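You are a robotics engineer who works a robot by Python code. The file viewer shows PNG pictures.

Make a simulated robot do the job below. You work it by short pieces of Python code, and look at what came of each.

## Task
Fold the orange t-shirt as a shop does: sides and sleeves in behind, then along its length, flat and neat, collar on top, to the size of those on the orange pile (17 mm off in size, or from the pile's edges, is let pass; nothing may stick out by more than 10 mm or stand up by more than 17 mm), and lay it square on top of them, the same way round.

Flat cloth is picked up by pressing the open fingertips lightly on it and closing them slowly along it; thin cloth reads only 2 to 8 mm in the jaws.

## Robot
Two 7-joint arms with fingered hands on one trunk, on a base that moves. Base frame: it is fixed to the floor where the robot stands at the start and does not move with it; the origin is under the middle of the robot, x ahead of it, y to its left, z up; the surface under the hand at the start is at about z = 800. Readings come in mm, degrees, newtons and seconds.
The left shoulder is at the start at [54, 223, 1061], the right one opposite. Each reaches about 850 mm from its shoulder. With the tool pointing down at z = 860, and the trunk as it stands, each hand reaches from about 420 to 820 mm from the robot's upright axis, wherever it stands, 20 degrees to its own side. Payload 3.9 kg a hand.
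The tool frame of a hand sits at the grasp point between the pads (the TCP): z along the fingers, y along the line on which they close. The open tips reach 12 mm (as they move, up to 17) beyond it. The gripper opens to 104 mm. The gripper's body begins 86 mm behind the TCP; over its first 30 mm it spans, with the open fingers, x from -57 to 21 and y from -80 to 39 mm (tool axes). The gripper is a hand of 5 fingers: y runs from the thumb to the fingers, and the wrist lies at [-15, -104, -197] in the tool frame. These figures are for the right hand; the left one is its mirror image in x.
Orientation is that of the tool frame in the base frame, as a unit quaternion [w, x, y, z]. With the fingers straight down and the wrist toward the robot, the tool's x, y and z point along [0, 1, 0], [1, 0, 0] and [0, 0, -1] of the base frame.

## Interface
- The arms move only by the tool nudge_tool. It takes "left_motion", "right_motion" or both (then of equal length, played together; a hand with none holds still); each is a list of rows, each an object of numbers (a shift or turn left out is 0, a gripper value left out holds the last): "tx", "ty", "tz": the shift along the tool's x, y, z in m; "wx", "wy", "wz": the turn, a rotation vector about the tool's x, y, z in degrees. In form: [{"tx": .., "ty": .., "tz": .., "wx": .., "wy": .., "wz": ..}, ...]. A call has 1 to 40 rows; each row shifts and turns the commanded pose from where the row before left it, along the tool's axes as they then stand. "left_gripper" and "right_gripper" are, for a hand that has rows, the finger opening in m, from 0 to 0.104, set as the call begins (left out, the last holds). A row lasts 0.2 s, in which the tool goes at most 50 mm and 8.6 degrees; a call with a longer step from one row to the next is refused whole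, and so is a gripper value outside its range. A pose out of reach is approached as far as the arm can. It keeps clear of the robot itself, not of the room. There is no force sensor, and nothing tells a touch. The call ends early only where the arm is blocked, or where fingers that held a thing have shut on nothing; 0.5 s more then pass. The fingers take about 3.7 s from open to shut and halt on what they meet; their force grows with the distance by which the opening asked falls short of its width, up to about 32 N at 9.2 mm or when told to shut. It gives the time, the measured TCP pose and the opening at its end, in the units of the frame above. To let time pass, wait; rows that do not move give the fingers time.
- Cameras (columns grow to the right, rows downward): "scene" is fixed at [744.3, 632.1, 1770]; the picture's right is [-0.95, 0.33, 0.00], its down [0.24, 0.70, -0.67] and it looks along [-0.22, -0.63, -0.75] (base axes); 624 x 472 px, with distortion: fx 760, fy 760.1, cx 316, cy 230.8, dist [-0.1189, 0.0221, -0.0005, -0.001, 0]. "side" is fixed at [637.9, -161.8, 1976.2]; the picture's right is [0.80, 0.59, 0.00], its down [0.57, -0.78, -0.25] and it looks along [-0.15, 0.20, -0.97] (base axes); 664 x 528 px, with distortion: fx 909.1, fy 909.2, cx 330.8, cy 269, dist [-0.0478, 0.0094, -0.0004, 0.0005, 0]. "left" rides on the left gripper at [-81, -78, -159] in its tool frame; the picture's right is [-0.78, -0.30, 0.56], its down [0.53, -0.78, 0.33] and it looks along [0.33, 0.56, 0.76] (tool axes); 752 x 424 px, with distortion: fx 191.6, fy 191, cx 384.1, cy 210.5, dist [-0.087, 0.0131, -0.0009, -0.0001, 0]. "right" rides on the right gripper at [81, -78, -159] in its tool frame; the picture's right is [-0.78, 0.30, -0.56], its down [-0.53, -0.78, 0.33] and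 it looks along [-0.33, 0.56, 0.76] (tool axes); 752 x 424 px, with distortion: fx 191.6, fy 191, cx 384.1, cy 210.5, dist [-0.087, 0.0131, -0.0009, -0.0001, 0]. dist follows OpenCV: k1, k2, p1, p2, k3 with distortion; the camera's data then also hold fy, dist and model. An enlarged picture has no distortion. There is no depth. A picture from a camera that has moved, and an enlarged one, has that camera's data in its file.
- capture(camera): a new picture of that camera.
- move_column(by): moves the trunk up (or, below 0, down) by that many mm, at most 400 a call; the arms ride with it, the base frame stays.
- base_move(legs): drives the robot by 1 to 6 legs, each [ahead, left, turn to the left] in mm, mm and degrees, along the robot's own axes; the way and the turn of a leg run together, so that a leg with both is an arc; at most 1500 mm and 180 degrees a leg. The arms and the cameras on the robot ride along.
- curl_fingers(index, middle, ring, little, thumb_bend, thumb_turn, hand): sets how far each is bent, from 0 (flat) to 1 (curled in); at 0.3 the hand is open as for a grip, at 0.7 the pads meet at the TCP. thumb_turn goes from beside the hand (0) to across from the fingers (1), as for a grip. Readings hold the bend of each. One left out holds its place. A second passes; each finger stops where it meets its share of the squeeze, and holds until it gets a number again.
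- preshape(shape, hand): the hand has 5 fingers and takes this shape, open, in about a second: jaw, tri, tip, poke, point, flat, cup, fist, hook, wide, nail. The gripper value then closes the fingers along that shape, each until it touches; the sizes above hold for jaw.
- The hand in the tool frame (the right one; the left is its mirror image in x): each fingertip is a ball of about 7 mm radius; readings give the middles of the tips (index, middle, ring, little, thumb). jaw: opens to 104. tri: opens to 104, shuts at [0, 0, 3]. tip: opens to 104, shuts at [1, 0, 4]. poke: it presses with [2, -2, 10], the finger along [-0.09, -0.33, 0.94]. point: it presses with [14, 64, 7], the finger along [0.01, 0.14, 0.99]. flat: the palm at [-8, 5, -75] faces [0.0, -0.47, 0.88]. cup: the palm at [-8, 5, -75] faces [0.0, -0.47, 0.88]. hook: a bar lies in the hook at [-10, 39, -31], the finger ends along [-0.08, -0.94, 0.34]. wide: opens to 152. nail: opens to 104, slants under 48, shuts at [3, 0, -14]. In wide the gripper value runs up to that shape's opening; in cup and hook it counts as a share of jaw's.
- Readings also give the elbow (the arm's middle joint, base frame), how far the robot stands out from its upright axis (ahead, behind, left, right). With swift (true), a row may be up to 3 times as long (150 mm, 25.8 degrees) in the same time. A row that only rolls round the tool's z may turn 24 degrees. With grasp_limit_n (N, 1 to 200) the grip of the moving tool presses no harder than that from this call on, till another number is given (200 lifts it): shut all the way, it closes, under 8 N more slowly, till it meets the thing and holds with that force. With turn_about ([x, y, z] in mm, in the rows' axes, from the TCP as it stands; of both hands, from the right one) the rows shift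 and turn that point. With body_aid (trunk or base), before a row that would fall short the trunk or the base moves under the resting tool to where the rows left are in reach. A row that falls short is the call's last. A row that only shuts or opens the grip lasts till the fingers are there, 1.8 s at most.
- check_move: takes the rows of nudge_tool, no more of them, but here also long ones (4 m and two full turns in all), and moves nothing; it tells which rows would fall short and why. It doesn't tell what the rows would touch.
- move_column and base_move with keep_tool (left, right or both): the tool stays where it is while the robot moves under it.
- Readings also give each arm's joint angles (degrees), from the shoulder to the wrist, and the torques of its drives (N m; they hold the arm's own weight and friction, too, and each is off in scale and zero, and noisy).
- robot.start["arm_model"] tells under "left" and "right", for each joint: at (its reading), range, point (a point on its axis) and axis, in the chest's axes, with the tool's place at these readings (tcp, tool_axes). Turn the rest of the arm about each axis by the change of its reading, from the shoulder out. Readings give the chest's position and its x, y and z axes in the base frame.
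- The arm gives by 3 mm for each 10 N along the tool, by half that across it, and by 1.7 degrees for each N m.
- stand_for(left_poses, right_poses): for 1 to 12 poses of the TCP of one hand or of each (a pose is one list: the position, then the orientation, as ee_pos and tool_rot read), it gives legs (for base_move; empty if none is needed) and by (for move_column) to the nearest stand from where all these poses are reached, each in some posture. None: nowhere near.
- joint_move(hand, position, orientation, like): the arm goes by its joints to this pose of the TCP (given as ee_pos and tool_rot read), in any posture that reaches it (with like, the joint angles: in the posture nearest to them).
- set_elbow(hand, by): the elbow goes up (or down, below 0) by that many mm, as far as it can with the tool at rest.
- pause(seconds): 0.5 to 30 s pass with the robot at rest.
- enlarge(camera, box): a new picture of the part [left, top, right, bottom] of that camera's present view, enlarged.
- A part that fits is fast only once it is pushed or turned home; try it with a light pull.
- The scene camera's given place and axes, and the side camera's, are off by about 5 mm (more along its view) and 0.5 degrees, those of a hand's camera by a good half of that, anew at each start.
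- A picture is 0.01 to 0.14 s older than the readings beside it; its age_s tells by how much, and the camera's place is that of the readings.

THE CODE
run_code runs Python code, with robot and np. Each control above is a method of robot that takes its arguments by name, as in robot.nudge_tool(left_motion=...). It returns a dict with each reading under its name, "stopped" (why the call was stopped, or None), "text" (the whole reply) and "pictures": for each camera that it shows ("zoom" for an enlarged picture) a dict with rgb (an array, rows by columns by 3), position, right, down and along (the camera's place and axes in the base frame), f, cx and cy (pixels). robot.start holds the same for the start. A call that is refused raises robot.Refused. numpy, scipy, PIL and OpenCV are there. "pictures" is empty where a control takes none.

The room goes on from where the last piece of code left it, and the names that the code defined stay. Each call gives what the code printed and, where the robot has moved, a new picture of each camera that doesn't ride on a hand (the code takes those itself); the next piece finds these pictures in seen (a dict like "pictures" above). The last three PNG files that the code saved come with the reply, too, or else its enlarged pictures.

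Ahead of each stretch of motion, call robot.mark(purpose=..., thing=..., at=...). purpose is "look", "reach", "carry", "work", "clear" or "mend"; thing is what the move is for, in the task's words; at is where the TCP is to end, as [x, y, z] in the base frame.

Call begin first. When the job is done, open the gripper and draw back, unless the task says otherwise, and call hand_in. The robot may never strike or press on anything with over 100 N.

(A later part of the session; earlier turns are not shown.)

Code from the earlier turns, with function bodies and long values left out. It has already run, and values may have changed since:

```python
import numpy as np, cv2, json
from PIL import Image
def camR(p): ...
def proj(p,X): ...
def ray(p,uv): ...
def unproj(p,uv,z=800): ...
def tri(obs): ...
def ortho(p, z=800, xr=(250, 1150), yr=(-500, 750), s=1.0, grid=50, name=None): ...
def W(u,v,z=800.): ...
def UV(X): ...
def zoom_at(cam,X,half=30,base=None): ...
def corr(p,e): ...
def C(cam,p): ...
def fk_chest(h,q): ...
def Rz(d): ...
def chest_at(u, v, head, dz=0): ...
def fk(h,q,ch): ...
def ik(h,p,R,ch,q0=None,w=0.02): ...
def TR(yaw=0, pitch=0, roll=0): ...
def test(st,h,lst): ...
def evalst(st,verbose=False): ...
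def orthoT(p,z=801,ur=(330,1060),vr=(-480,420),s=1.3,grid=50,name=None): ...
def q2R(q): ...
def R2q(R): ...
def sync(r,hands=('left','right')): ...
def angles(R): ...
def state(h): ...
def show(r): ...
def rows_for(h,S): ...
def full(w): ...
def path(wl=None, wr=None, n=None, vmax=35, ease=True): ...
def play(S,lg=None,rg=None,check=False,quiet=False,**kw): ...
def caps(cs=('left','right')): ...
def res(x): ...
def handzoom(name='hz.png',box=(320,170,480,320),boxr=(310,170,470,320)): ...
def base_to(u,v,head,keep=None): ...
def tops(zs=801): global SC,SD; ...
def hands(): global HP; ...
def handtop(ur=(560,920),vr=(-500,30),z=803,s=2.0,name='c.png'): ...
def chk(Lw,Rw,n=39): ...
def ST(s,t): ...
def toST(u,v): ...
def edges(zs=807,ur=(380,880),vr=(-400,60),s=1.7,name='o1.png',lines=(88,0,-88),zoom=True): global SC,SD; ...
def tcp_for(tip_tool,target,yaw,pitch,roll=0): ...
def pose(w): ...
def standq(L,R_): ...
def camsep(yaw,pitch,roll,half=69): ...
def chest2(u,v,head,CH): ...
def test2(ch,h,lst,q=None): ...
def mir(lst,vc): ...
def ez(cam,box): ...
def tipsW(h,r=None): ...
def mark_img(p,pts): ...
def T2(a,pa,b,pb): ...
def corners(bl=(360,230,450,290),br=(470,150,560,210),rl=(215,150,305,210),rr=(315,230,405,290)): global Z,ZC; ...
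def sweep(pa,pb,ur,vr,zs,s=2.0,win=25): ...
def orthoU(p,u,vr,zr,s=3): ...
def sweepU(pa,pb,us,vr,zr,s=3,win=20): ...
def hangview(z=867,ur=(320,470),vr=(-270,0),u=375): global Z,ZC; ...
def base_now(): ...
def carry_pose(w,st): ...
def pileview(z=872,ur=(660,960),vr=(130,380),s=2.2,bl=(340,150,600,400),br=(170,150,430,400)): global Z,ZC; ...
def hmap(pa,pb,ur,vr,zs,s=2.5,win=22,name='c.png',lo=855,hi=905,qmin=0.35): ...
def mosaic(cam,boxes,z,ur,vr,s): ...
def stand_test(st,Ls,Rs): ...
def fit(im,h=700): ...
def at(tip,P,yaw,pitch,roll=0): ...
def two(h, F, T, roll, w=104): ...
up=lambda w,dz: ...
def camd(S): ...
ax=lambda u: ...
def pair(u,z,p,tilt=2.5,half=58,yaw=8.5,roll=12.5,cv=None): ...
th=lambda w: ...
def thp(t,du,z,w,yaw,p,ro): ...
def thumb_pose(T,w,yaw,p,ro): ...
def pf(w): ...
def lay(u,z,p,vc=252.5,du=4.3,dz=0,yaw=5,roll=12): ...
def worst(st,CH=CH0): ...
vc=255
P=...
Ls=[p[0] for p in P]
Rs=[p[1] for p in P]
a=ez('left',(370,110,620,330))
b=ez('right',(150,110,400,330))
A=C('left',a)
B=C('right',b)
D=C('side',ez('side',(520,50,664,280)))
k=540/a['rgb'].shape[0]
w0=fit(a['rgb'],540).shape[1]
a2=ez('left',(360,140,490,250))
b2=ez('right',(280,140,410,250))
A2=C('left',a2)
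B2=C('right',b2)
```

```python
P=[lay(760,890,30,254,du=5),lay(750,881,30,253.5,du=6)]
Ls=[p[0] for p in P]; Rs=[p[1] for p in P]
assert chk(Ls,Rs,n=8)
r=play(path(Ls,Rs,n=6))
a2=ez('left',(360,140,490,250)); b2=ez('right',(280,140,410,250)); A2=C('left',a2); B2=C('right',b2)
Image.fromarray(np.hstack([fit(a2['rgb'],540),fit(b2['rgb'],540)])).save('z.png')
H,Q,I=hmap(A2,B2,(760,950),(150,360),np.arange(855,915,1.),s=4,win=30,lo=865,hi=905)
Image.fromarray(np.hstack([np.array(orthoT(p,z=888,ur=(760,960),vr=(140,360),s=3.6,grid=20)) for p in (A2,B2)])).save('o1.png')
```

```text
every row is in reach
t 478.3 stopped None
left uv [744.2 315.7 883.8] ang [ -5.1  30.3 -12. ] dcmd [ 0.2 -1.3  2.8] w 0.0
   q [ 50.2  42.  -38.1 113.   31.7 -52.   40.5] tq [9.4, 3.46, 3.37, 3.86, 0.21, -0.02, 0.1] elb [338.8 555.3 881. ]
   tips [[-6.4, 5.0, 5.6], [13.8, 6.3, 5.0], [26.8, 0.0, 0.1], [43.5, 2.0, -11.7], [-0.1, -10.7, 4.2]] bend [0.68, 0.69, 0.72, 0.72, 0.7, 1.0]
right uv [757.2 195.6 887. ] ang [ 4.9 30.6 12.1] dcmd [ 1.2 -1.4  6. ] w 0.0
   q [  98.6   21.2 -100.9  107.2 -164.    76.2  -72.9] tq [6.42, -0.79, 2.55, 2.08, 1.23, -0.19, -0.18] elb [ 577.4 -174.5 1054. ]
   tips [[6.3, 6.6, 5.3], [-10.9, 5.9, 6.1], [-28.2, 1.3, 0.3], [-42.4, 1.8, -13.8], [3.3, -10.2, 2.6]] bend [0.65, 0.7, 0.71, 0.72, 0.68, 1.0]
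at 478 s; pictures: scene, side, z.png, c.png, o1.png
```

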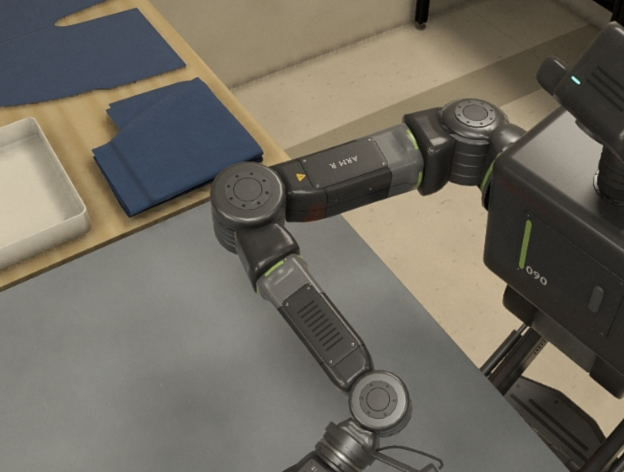

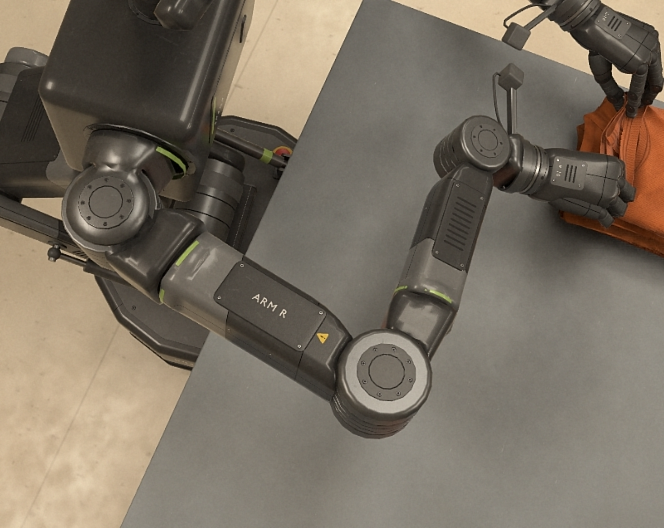

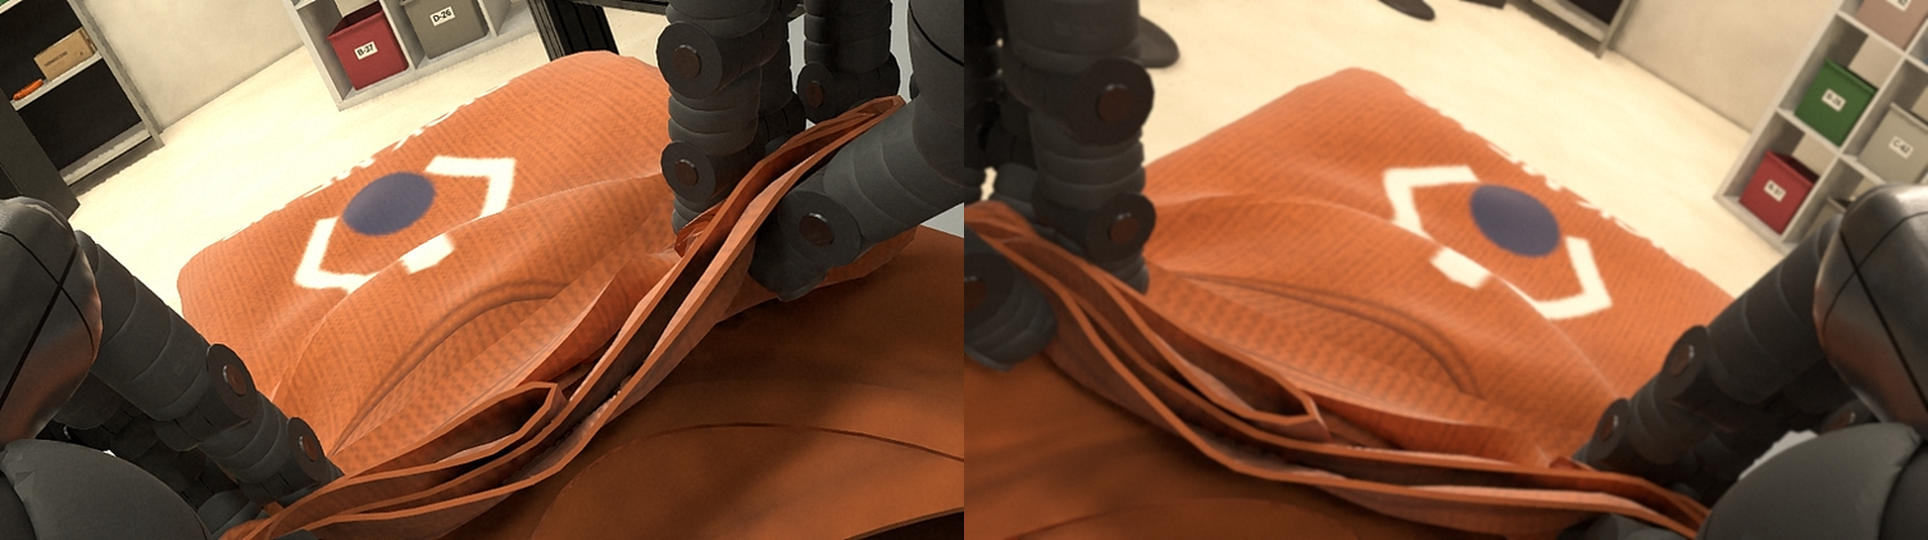

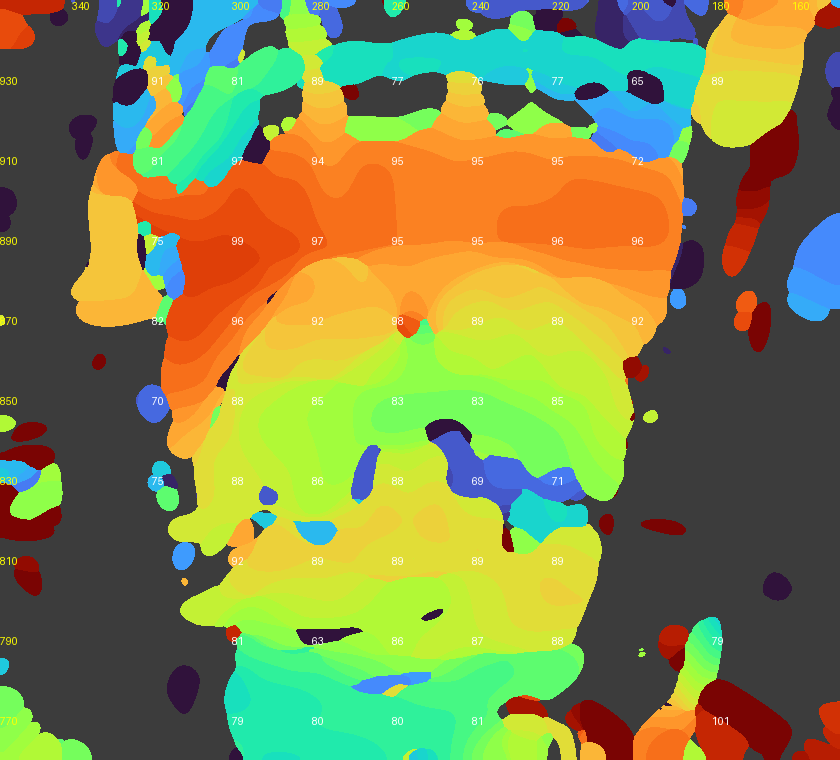

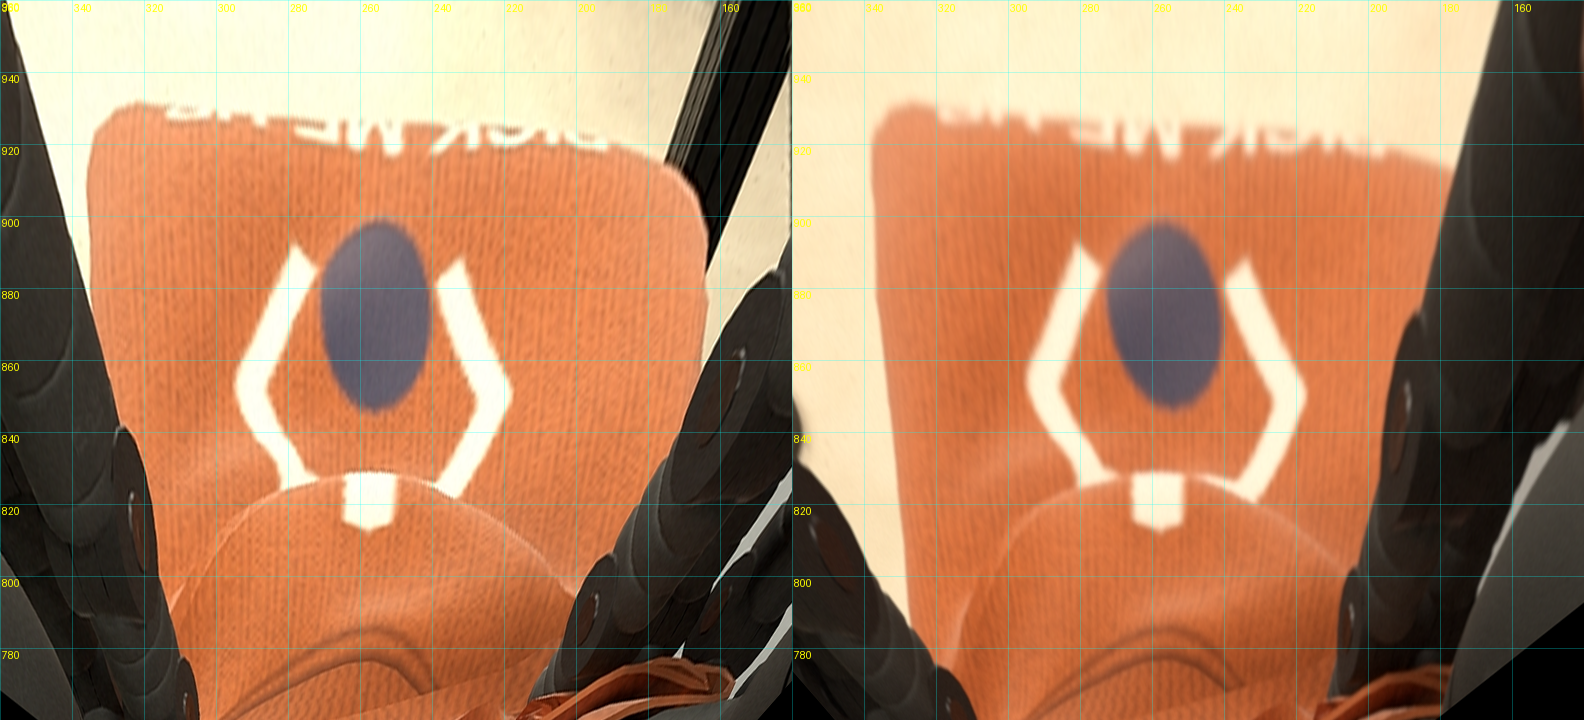

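```python
fl=UV(tipsW('left'))[1]; fr=UV(tipsW('right'))[1]; print(fl,fr,UV(tipsW('left'))[4],UV(tipsW('right'))[4])
def fin_pose(h,F,w,yaw,p,ro): return at((11*(1 if h=='left' else -1),w/2+7.5,4.2),F,yaw,p,ro)
ws=[0,4,9.5,15,20.5,26,31.5,37,42.5,48,53.5,58]
def pp(w): return float(np.interp(w,[0,10,26,58],[30,27,18,10]))
def zz(w): return float(np.interp(w,[0,10,58],[2,5,8]))
S={'left':np.array([fin_pose('left',(fl[0],fl[1],fl[2]+zz(w)),w,-5,pp(w),-12.5) for w in ws]),'right':np.array([fin_pose('right',(fr[0],fr[1],fr[2]+zz(w)-1),w,5,pp(w),12.5) for w in ws])}
for h in S:
    print(h,[np.round(UV(W(*s[:3])+TR(*s[3:])@np.array([0,-(w/2+7.5),3]))).tolist() for s,w in zip(S[h],ws)])
print(camd(S))
```

```text
[754.6 327.3 880.3] [767.2 187.  882.9] [736.9 315.4 874.9] [749.  198.7 880.2]
left [[739.0, 318.0, 878.0], [735.0, 318.0, 877.0], [730.0, 319.0, 877.0], [725.0, 319.0, 877.0], [719.0, 320.0, 876.0], [714.0, 320.0, 877.0], [708.0, 321.0, 877.0], [703.0, 321.0, 877.0], [697.0, 322.0, 877.0], [692.0, 322.0, 878.0], [686.0, 323.0, 878.0], [681.0, 323.0, 879.0]]
right [[752.0, 196.0, 880.0], [748.0, 196.0, 879.0], [743.0, 195.0, 879.0], [738.0, 195.0, 878.0], [732.0, 194.0, 878.0], [726.0, 194.0, 879.0], [721.0, 193.0, 878.0], [715.0, 193.0, 878.0], [710.0, 192.0, 879.0], [704.0, 192.0, 879.0], [699.0, 192.0, 880.0], [694.0, 191.0, 881.0]]
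[61. 61. 61. 61. 60. 59. 59. 59. 59. 58. 58. 58.]
at 478 s; pictures: none, as the robot has not moved
```

```python
robot.mark(purpose='clear',thing='folded orange t-shirt',at=W(*S['right'][-1][:3]).tolist())
r=play(S,check=True)
r=play(S,lg=58,rg=58)
print(UV(tipsW('left')));print(UV(tipsW('right')))
a2=ez('left',(370,140,560,310)); b2=ez('right',(210,140,400,310)); A2=C('left',a2); B2=C('right',b2)
Image.fromarray(np.hstack([fit(a2['rgb'],540),fit(b2['rgb'],540)])).save('z.png')
H,Q,I=hmap(A2,B2,(680,950),(150,360),np.arange(850,915,1.),s=3.6,win=28,lo=860,hi=905)
D=C('side',ez('side',(520,50,664,280)))
Image.fromarray(np.hstack([np.array(orthoT(p,z=880,ur=(660,960),vr=(130,370),s=2.6,grid=20)) for p in (A2,D,B2)])).save('o1.png')
```

```text
every row is in reach
left fingertips at the last pose, as now bent (base frame): [[632.0, 467.0, 886.0], [631.0, 488.0, 882.0], [622.0, 501.0, 883.0], [620.0, 519.0, 891.0], [615.0, 472.0, 883.0]]
right fingertips at the last pose, as now bent (base frame): [[671.0, 364.0, 888.0], [675.0, 348.0, 883.0], [677.0, 330.0, 883.0], [681.0, 312.0, 894.0], [656.0, 355.0, 886.0]]
t 482.0 stopped None
left uv [716.6 319.2 888.6] ang [ -4.8  10.1 -12.5] dcmd [-0.2 -1.5  0.3] w 58.4
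   q [ 62.2  41.  -40.6 109.5  50.2 -74.1  39. ] tq [13.32, 1.95, 5.78, 3.15, -0.38, 0.98, 0.1] elb [374.9 556.1 919. ]
   tips [[-5.5, 36.1, 3.8], [10.8, 37.5, 4.2], [27.3, 36.7, 0.4], [42.5, 39.2, -13.2], [0.1, -36.9, 3.4]] bend [0.48, 0.47, 0.48, 0.48, 0.48, 1.0]
right uv [729.7 192.9 890.4] ang [ 5.1 10.  12.5] dcmd [ 0.3 -0.7  0.4] w 56.4
   q [ 102.5   22.1  -94.1  104.1 -135.3   73.8  -83.3] tq [10.14, 0.06, 6.88, -0.36, -1.02, -0.2, -0.06] elb [ 576.3 -179.3 1078. ]
   tips [[6.1, 36.1, 4.6], [-10.8, 35.9, 3.2], [-27.8, 36.1, 0.6], [-42.8, 37.4, -12.4], [-0.3, -36.9, 2.3]] bend [0.48, 0.48, 0.48, 0.48, 0.5, 1.0]
[[752.  310.  892.4]
 [755.3 325.6 888.8]
 [756.  342.5 888.8]
 [758.2 360.2 899.1]
 [680.9 321.6 878.9]]
[[765.1 203.  893.6]
 [766.8 186.3 891.3]
 [768.7 169.2 890.2]
 [769.9 151.8 899.7]
 [693.9 189.9 881.7]]
at 482 s; pictures: scene, side, z.png, c.png, o1.png
```

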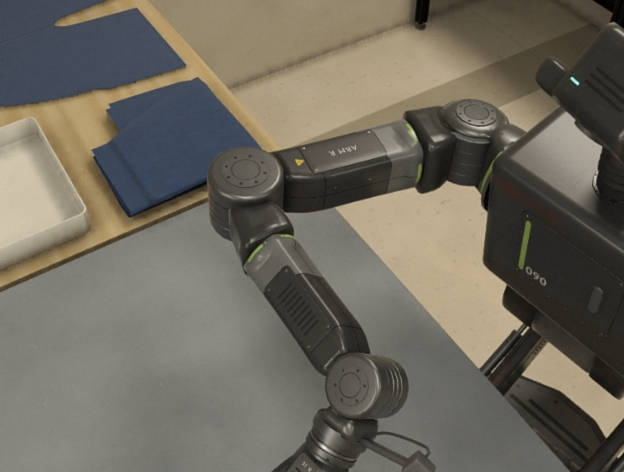

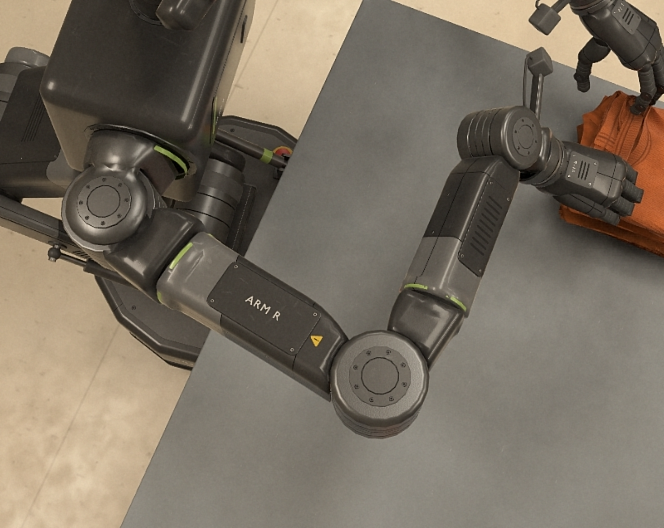

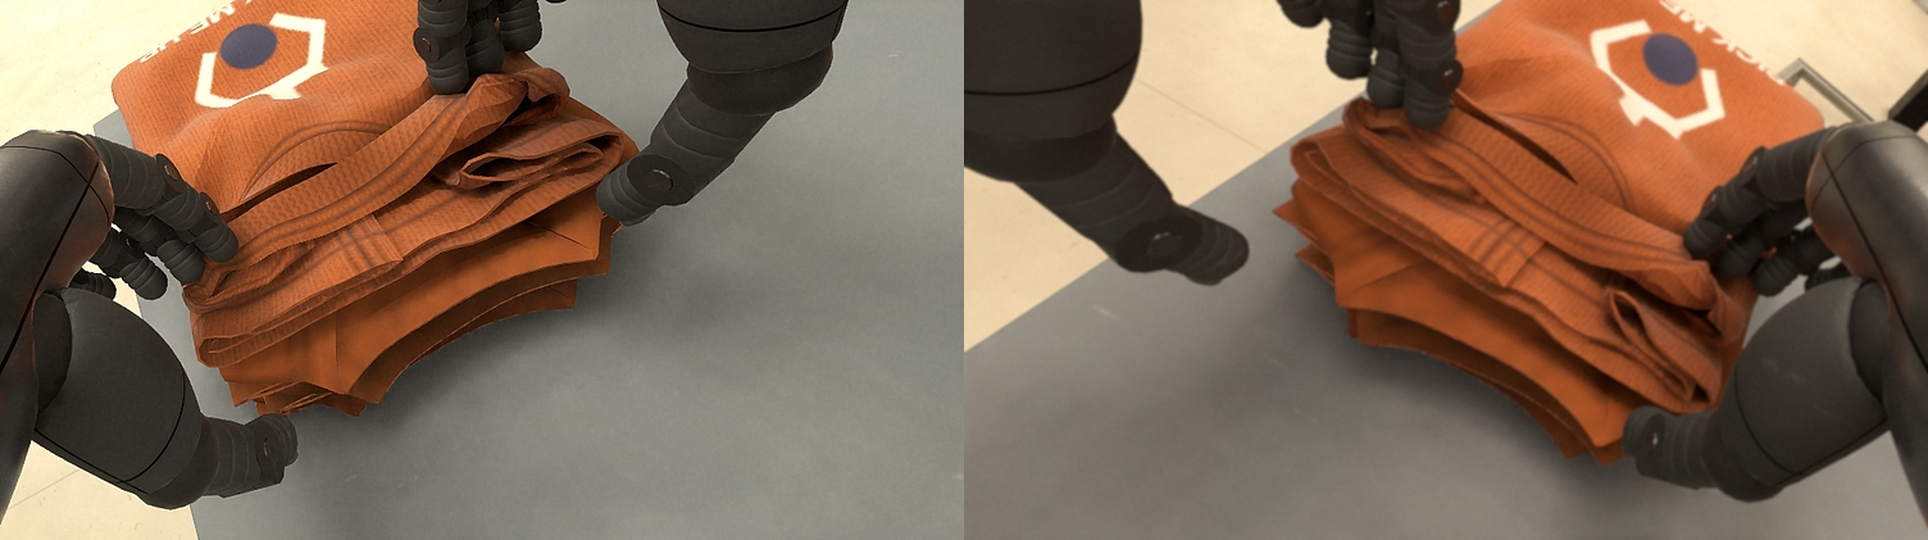

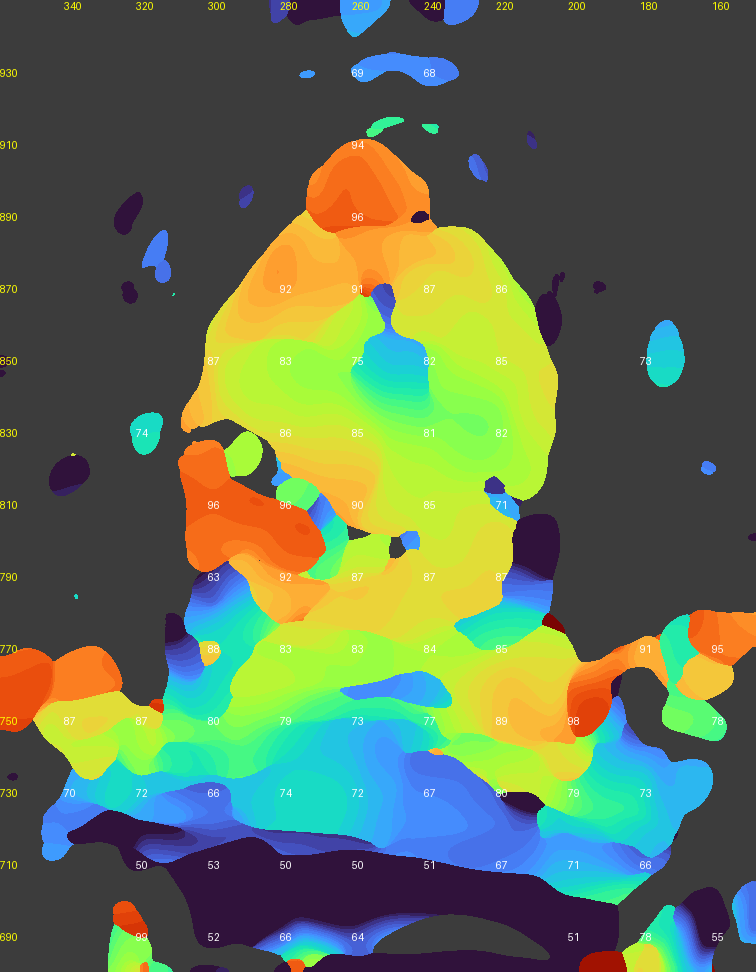

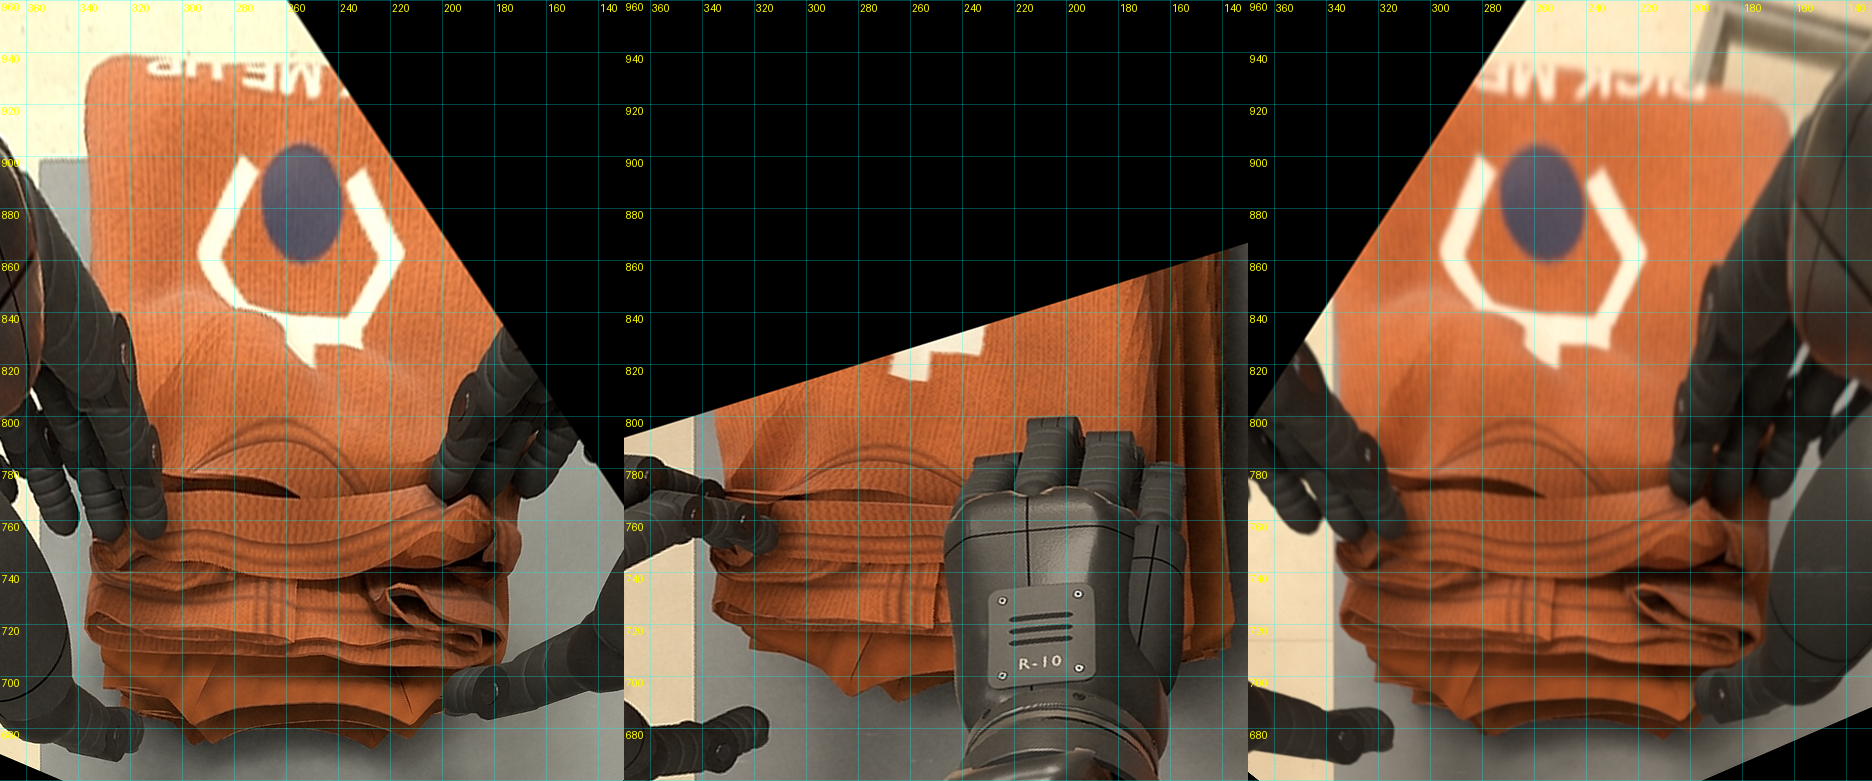

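```python
robot.mark(purpose='work',thing='orange t-shirt collar',at=W(680,195,884).tolist())
Lw=[fin_pose('left',(757,325,905),58,-5,8,-12.5),fin_pose('left',(790,322,910),58,-5,2,-13.5)]
Rw=[fin_pose('right',(768,187,908),58,5,8,12.5),fin_pose('right',(796,190,912),58,5,2,13.5)]
print(camd(path(Lw,Rw))); assert chk(Lw,Rw,n=6)
r=play(path(Lw,Rw,n=6))
def look(z=880,bl=(370,130,570,330),br=(200,130,400,330)):
    global A2,B2,D,H,Q
    a2=ez('left',bl); b2=ez('right',br); A2=C('left',a2); B2=C('right',b2)
    Image.fromarray(np.hstack([fit(a2['rgb'],540),fit(b2['rgb'],540)])).save('z.png')
    H,Q,I=hmap(A2,B2,(680,950),(150,360),np.arange(850,915,1.),s=3.6,win=28,lo=860,hi=905)
    D=C('side',ez('side',(520,50,664,280)))
    Image.fromarray(np.hstack([np.array(orthoT(p,z=z,ur=(660,960),vr=(130,370),s=2.6,grid=20)) for p in (A2,D,B2)])).save('o1.png')
look()
```

```text
[57. 55. 52. 51. 51.]
every row is in reach
t 483.9 stopped None
left uv [753.2 313.7 915.3] ang [ -5.1   2.2 -13.3] dcmd [ 0.6 -1.8 -0.1] w 58.4
   q [ 72.8  33.1 -42.3  94.3  56.5 -81.9  33.9] tq [15.08, 0.79, 5.81, 3.54, -0.34, 0.88, 0.17] elb [425.1 524.8 949. ]
   tips [[-5.5, 36.1, 3.8], [10.8, 37.5, 4.2], [27.3, 36.7, 0.4], [42.5, 39.2, -13.2], [0.1, -36.9, 3.4]] bend [0.48, 0.47, 0.48, 0.48, 0.48, 1.0]
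right uv [758.4 195.4 918.1] ang [ 4.9  2.  13.5] dcmd [-0.2 -1.1  0.7] w 56.4
   q [ 104.8   20.3  -89.8   92.  -120.6   71.5  -95.4] tq [10.35, -0.12, 6.79, -0.64, -0.95, -0.37, -0.02] elb [ 577.6 -169.4 1092. ]
   tips [[6.1, 36.1, 4.6], [-10.8, 35.9, 3.2], [-27.8, 36.1, 0.6], [-42.8, 37.4, -12.4], [-0.3, -36.9, 2.3]] bend [0.48, 0.48, 0.48, 0.48, 0.5, 1.0]
at 484 s; pictures: scene, side, z.png, c.png, o1.png
```

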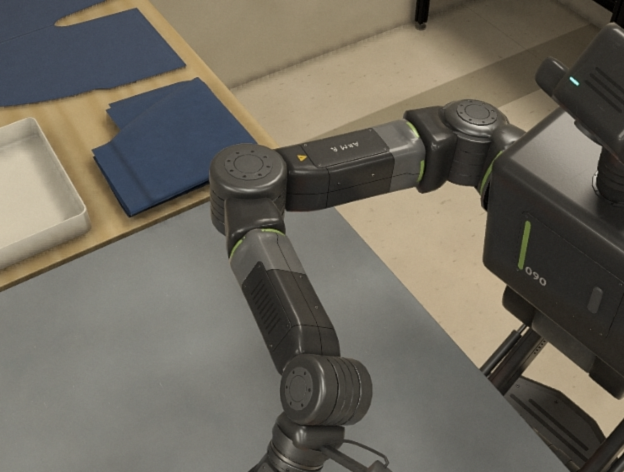

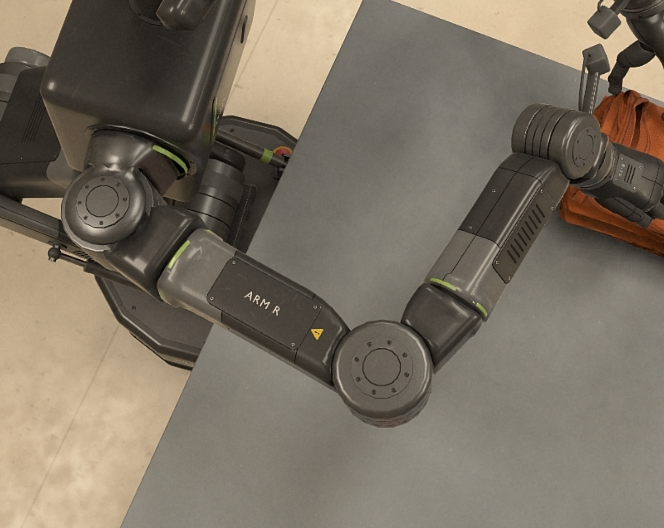

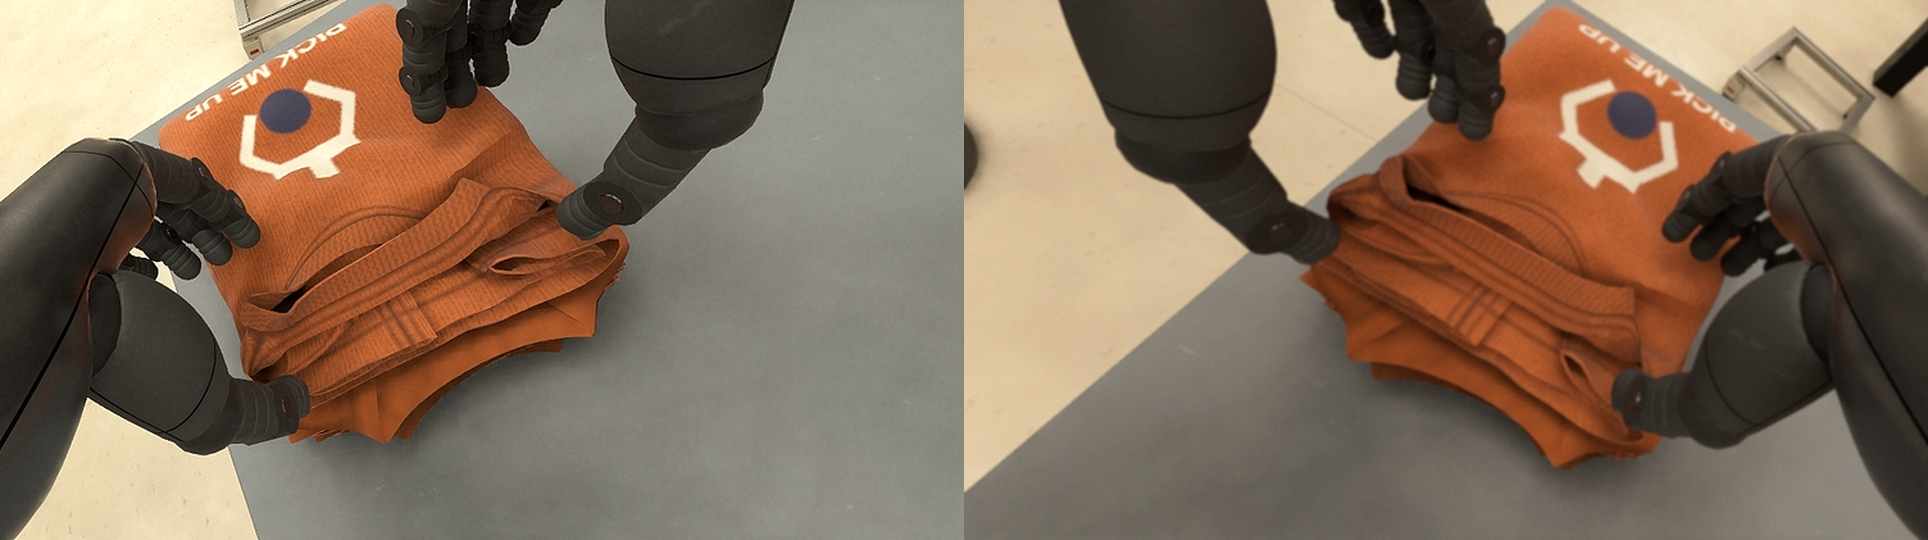

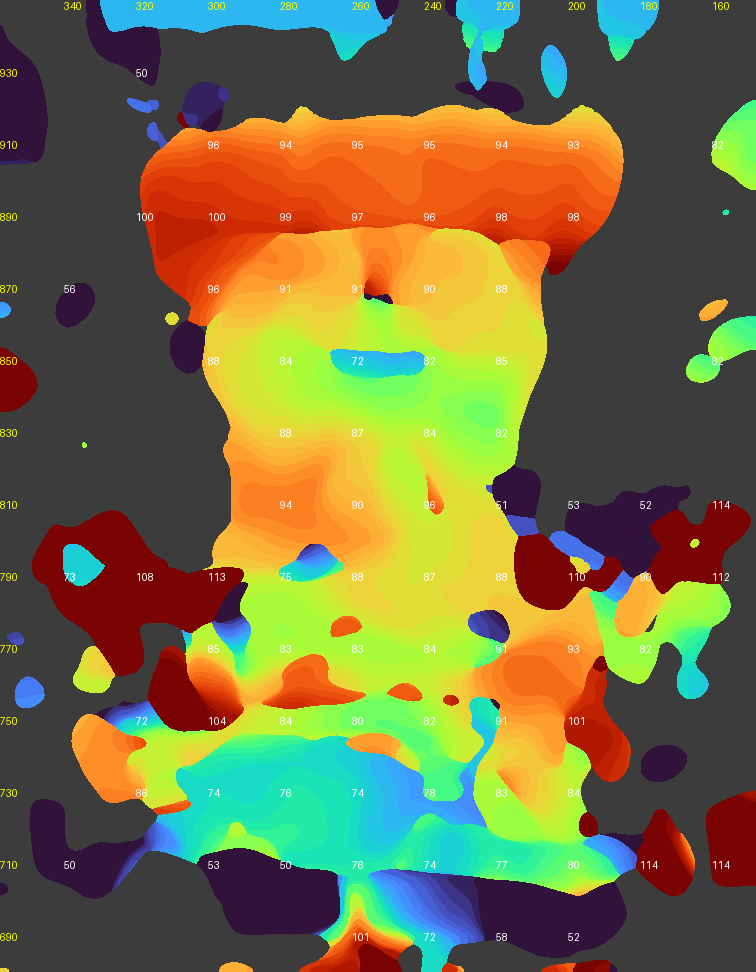

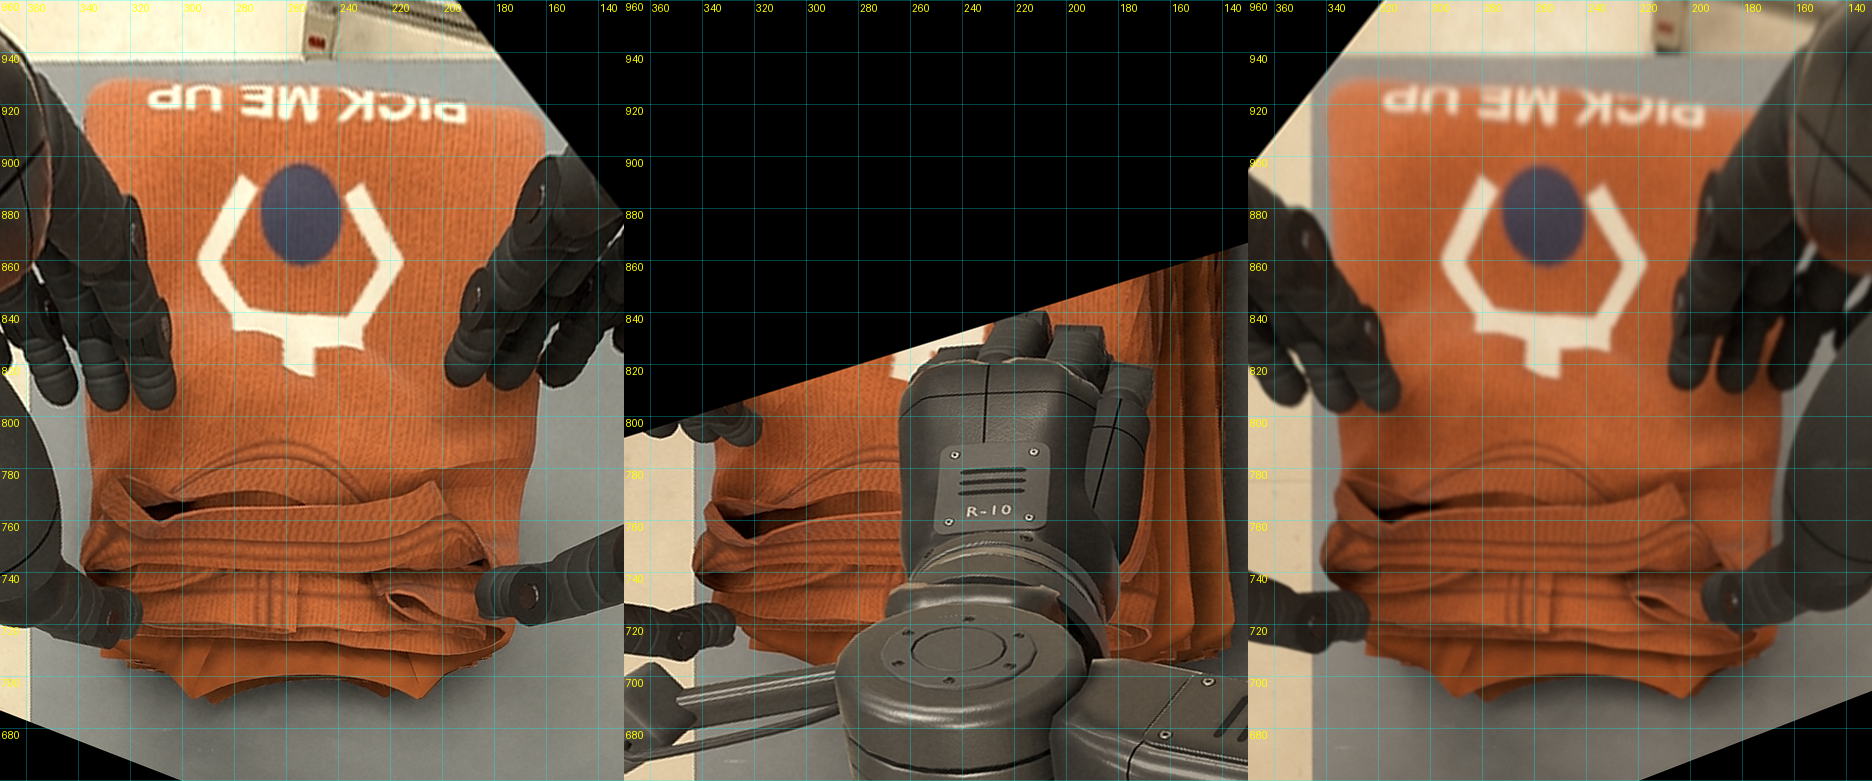

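```python
def fp(u,z,vl=322,vr=191,du=2,p=2):
    return fin_pose('left',(u-du,vl,z),58,-5,p,-13.5),fin_pose('right',(u+du,vr,z),58,5,p,13.5)
P=[fp(782,897),fp(765,895),fp(742,894),fp(720,889),fp(700,885),fp(688,886),fp(684,905)]
Lw=[p[0] for p in P]; Rw=[p[1] for p in P]
print(camd(path(Lw,Rw))); assert chk(Lw,Rw,n=14)
r=play(path(Lw,Rw,vmax=12))
look(bl=(370,120,570,300),br=(200,120,400,300))
```

```text
[51. 50. 50. 50. 50. 50. 50.]
every row is in reach
t 487.4 stopped None
left uv [644.8 313.9 910.2] ang [ -5.1   2.2 -13.3] dcmd [ 0.2 -1.6 -0.2] w 58.4
   q [ 63.9  45.2 -38.3 119.6  59.4 -86.   46.1] tq [12.61, 2.71, 5.62, 2.89, -0.36, 0.67, 0.17] elb [363.5 573.1 936. ]
   tips [[-5.5, 36.1, 3.8], [10.8, 37.5, 4.2], [27.3, 36.7, 0.4], [42.5, 39.2, -13.2], [0.1, -36.9, 3.4]] bend [0.48, 0.47, 0.48, 0.48, 0.48, 1.0]
right uv [648.6 196.8 910.7] ang [ 4.9  2.  13.5] dcmd [-0.  -0.7  0.3] w 56.4
   q [ 105.2   21.4  -89.8  113.6 -124.2   82.7  -77.6] tq [9.37, 0.71, 6.68, -0.82, -0.98, -0.15, -0.06] elb [ 575.2 -175.  1095. ]
   tips [[6.1, 36.1, 4.6], [-10.8, 35.9, 3.2], [-27.8, 36.1, 0.6], [-42.8, 37.4, -12.4], [-0.3, -36.9, 2.3]] bend [0.48, 0.48, 0.48, 0.48, 0.5, 1.0]
at 487 s; pictures: scene, side, z.png, c.png, o1.png
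```

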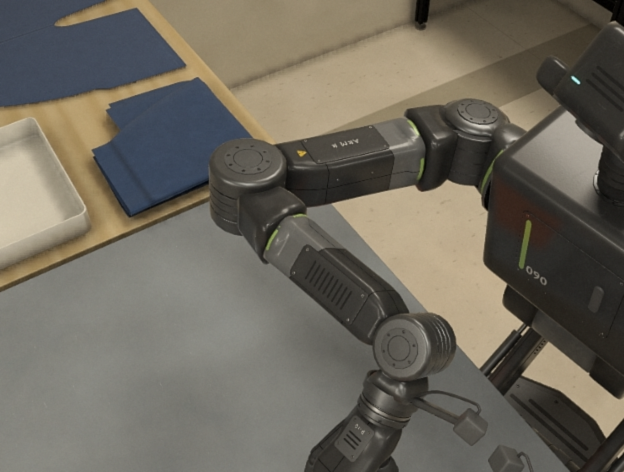

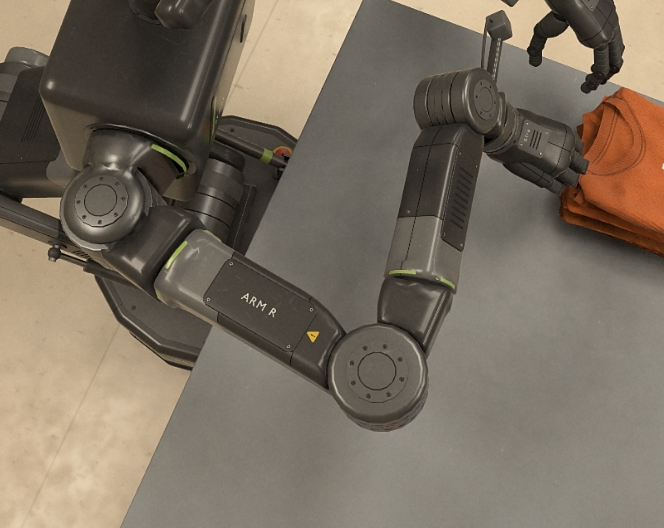

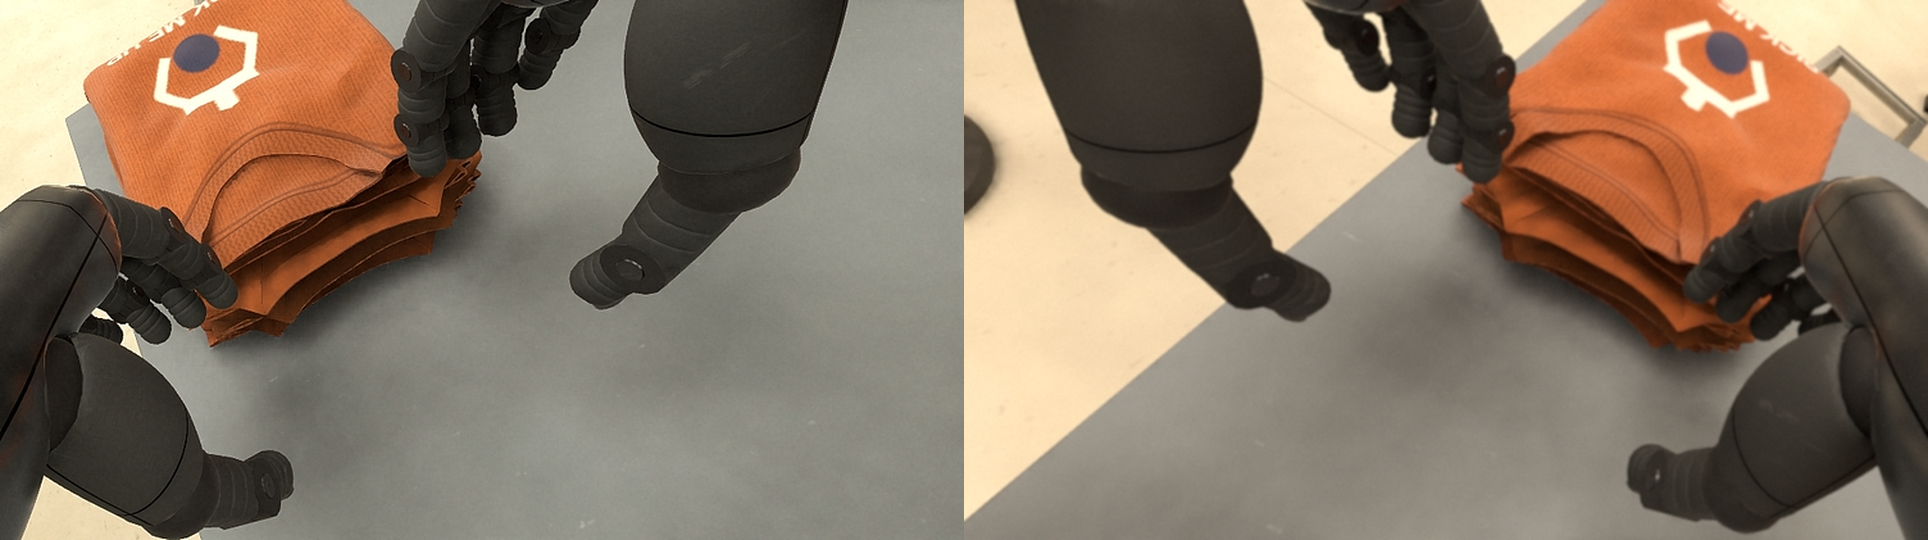

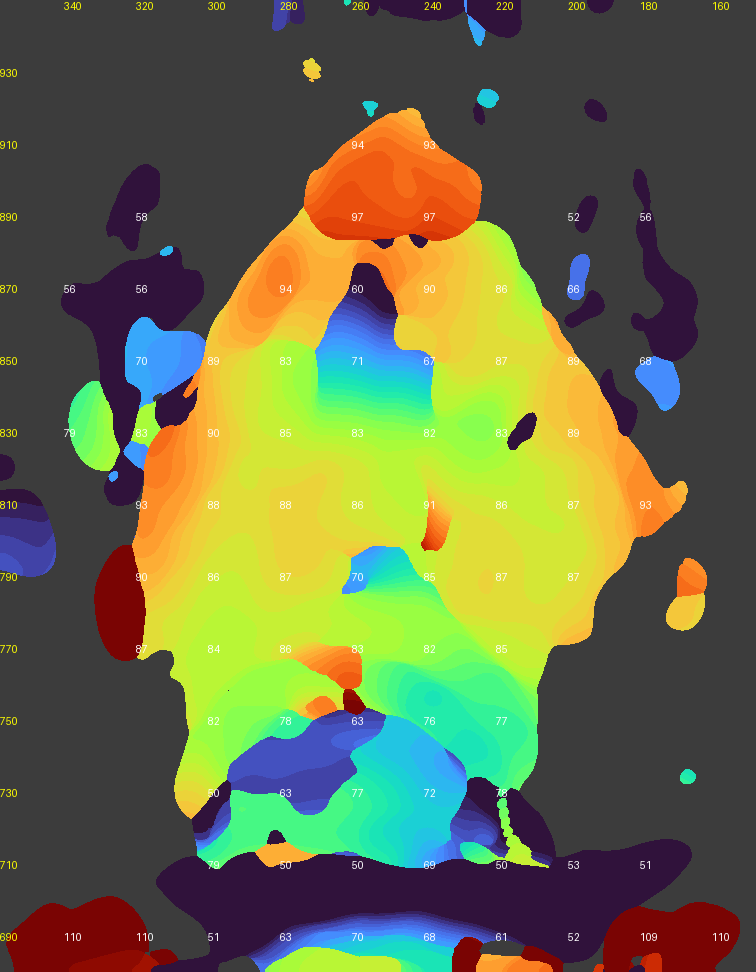

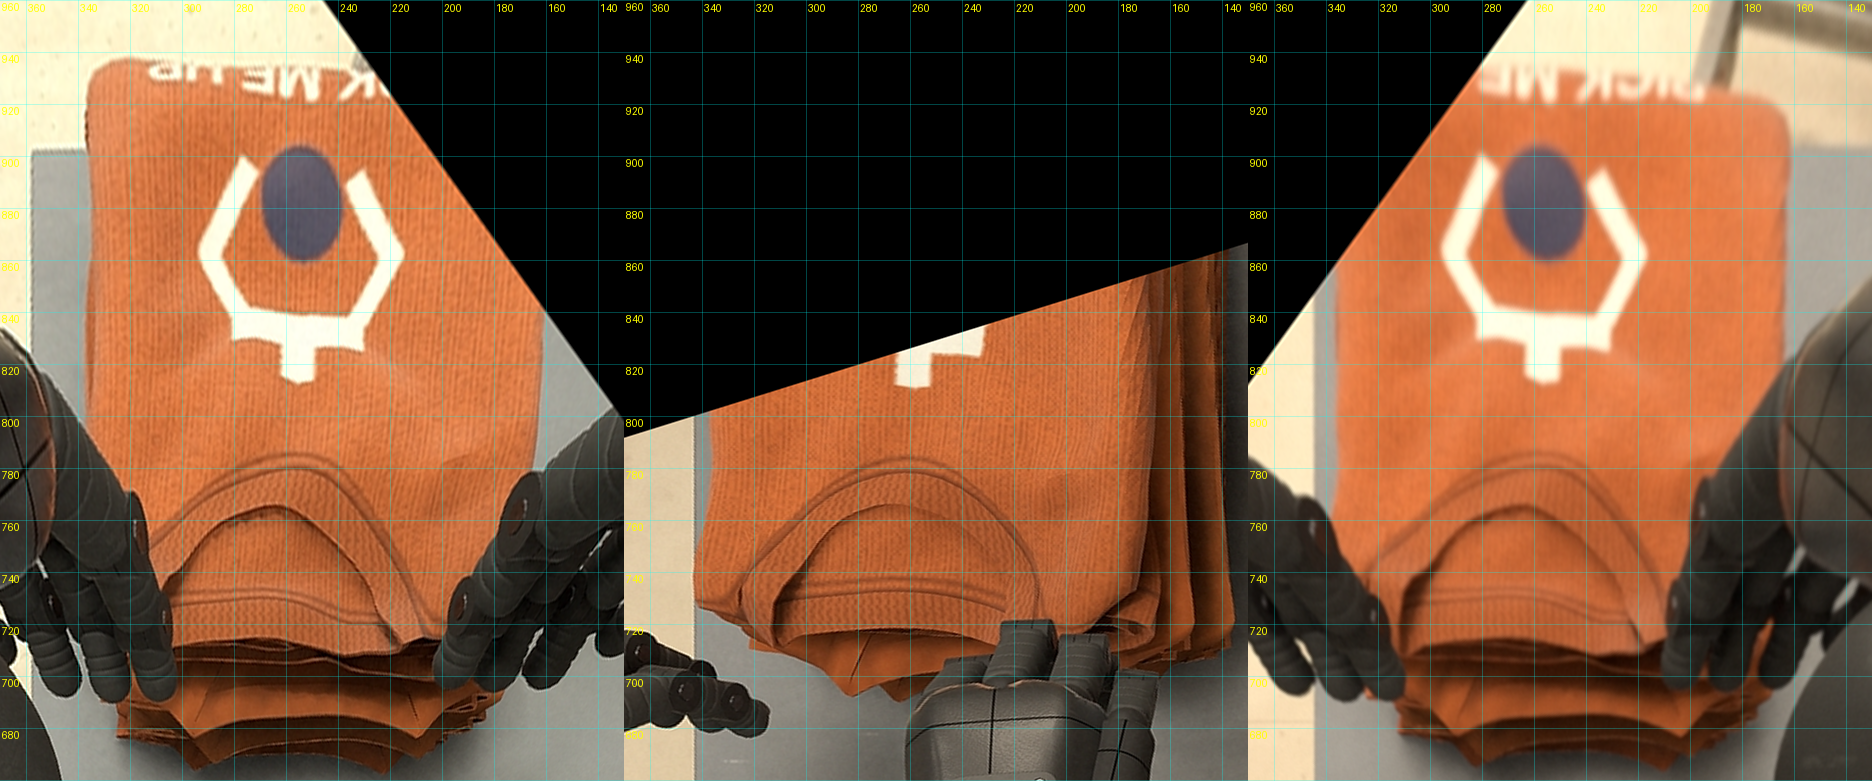

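```python
a3=ez('left',(360,100,500,240)); b3=ez('right',(270,100,410,240)); A3=C('left',a3); B3=C('right',b3)
d3=ez('side',(545,75,664,265)); D3=C('side',d3)
Image.fromarray(np.vstack([fit(a3['rgb'],760),fit(b3['rgb'],760)])).save('z.png')
Image.fromarray(fit(d3['rgb'],1000)).save('o1.png')
H,Q,I=hmap(A3,B3,(690,950),(150,360),np.arange(860,915,1.),s=3.6,win=28,lo=865,hi=905)
print(a3['rgb'].shape,d3['rgb'].shape)
```

```text
(421, 752, 3) (524, 664, 3)
at 487 s; pictures: z.png, o1.png, c.png
```

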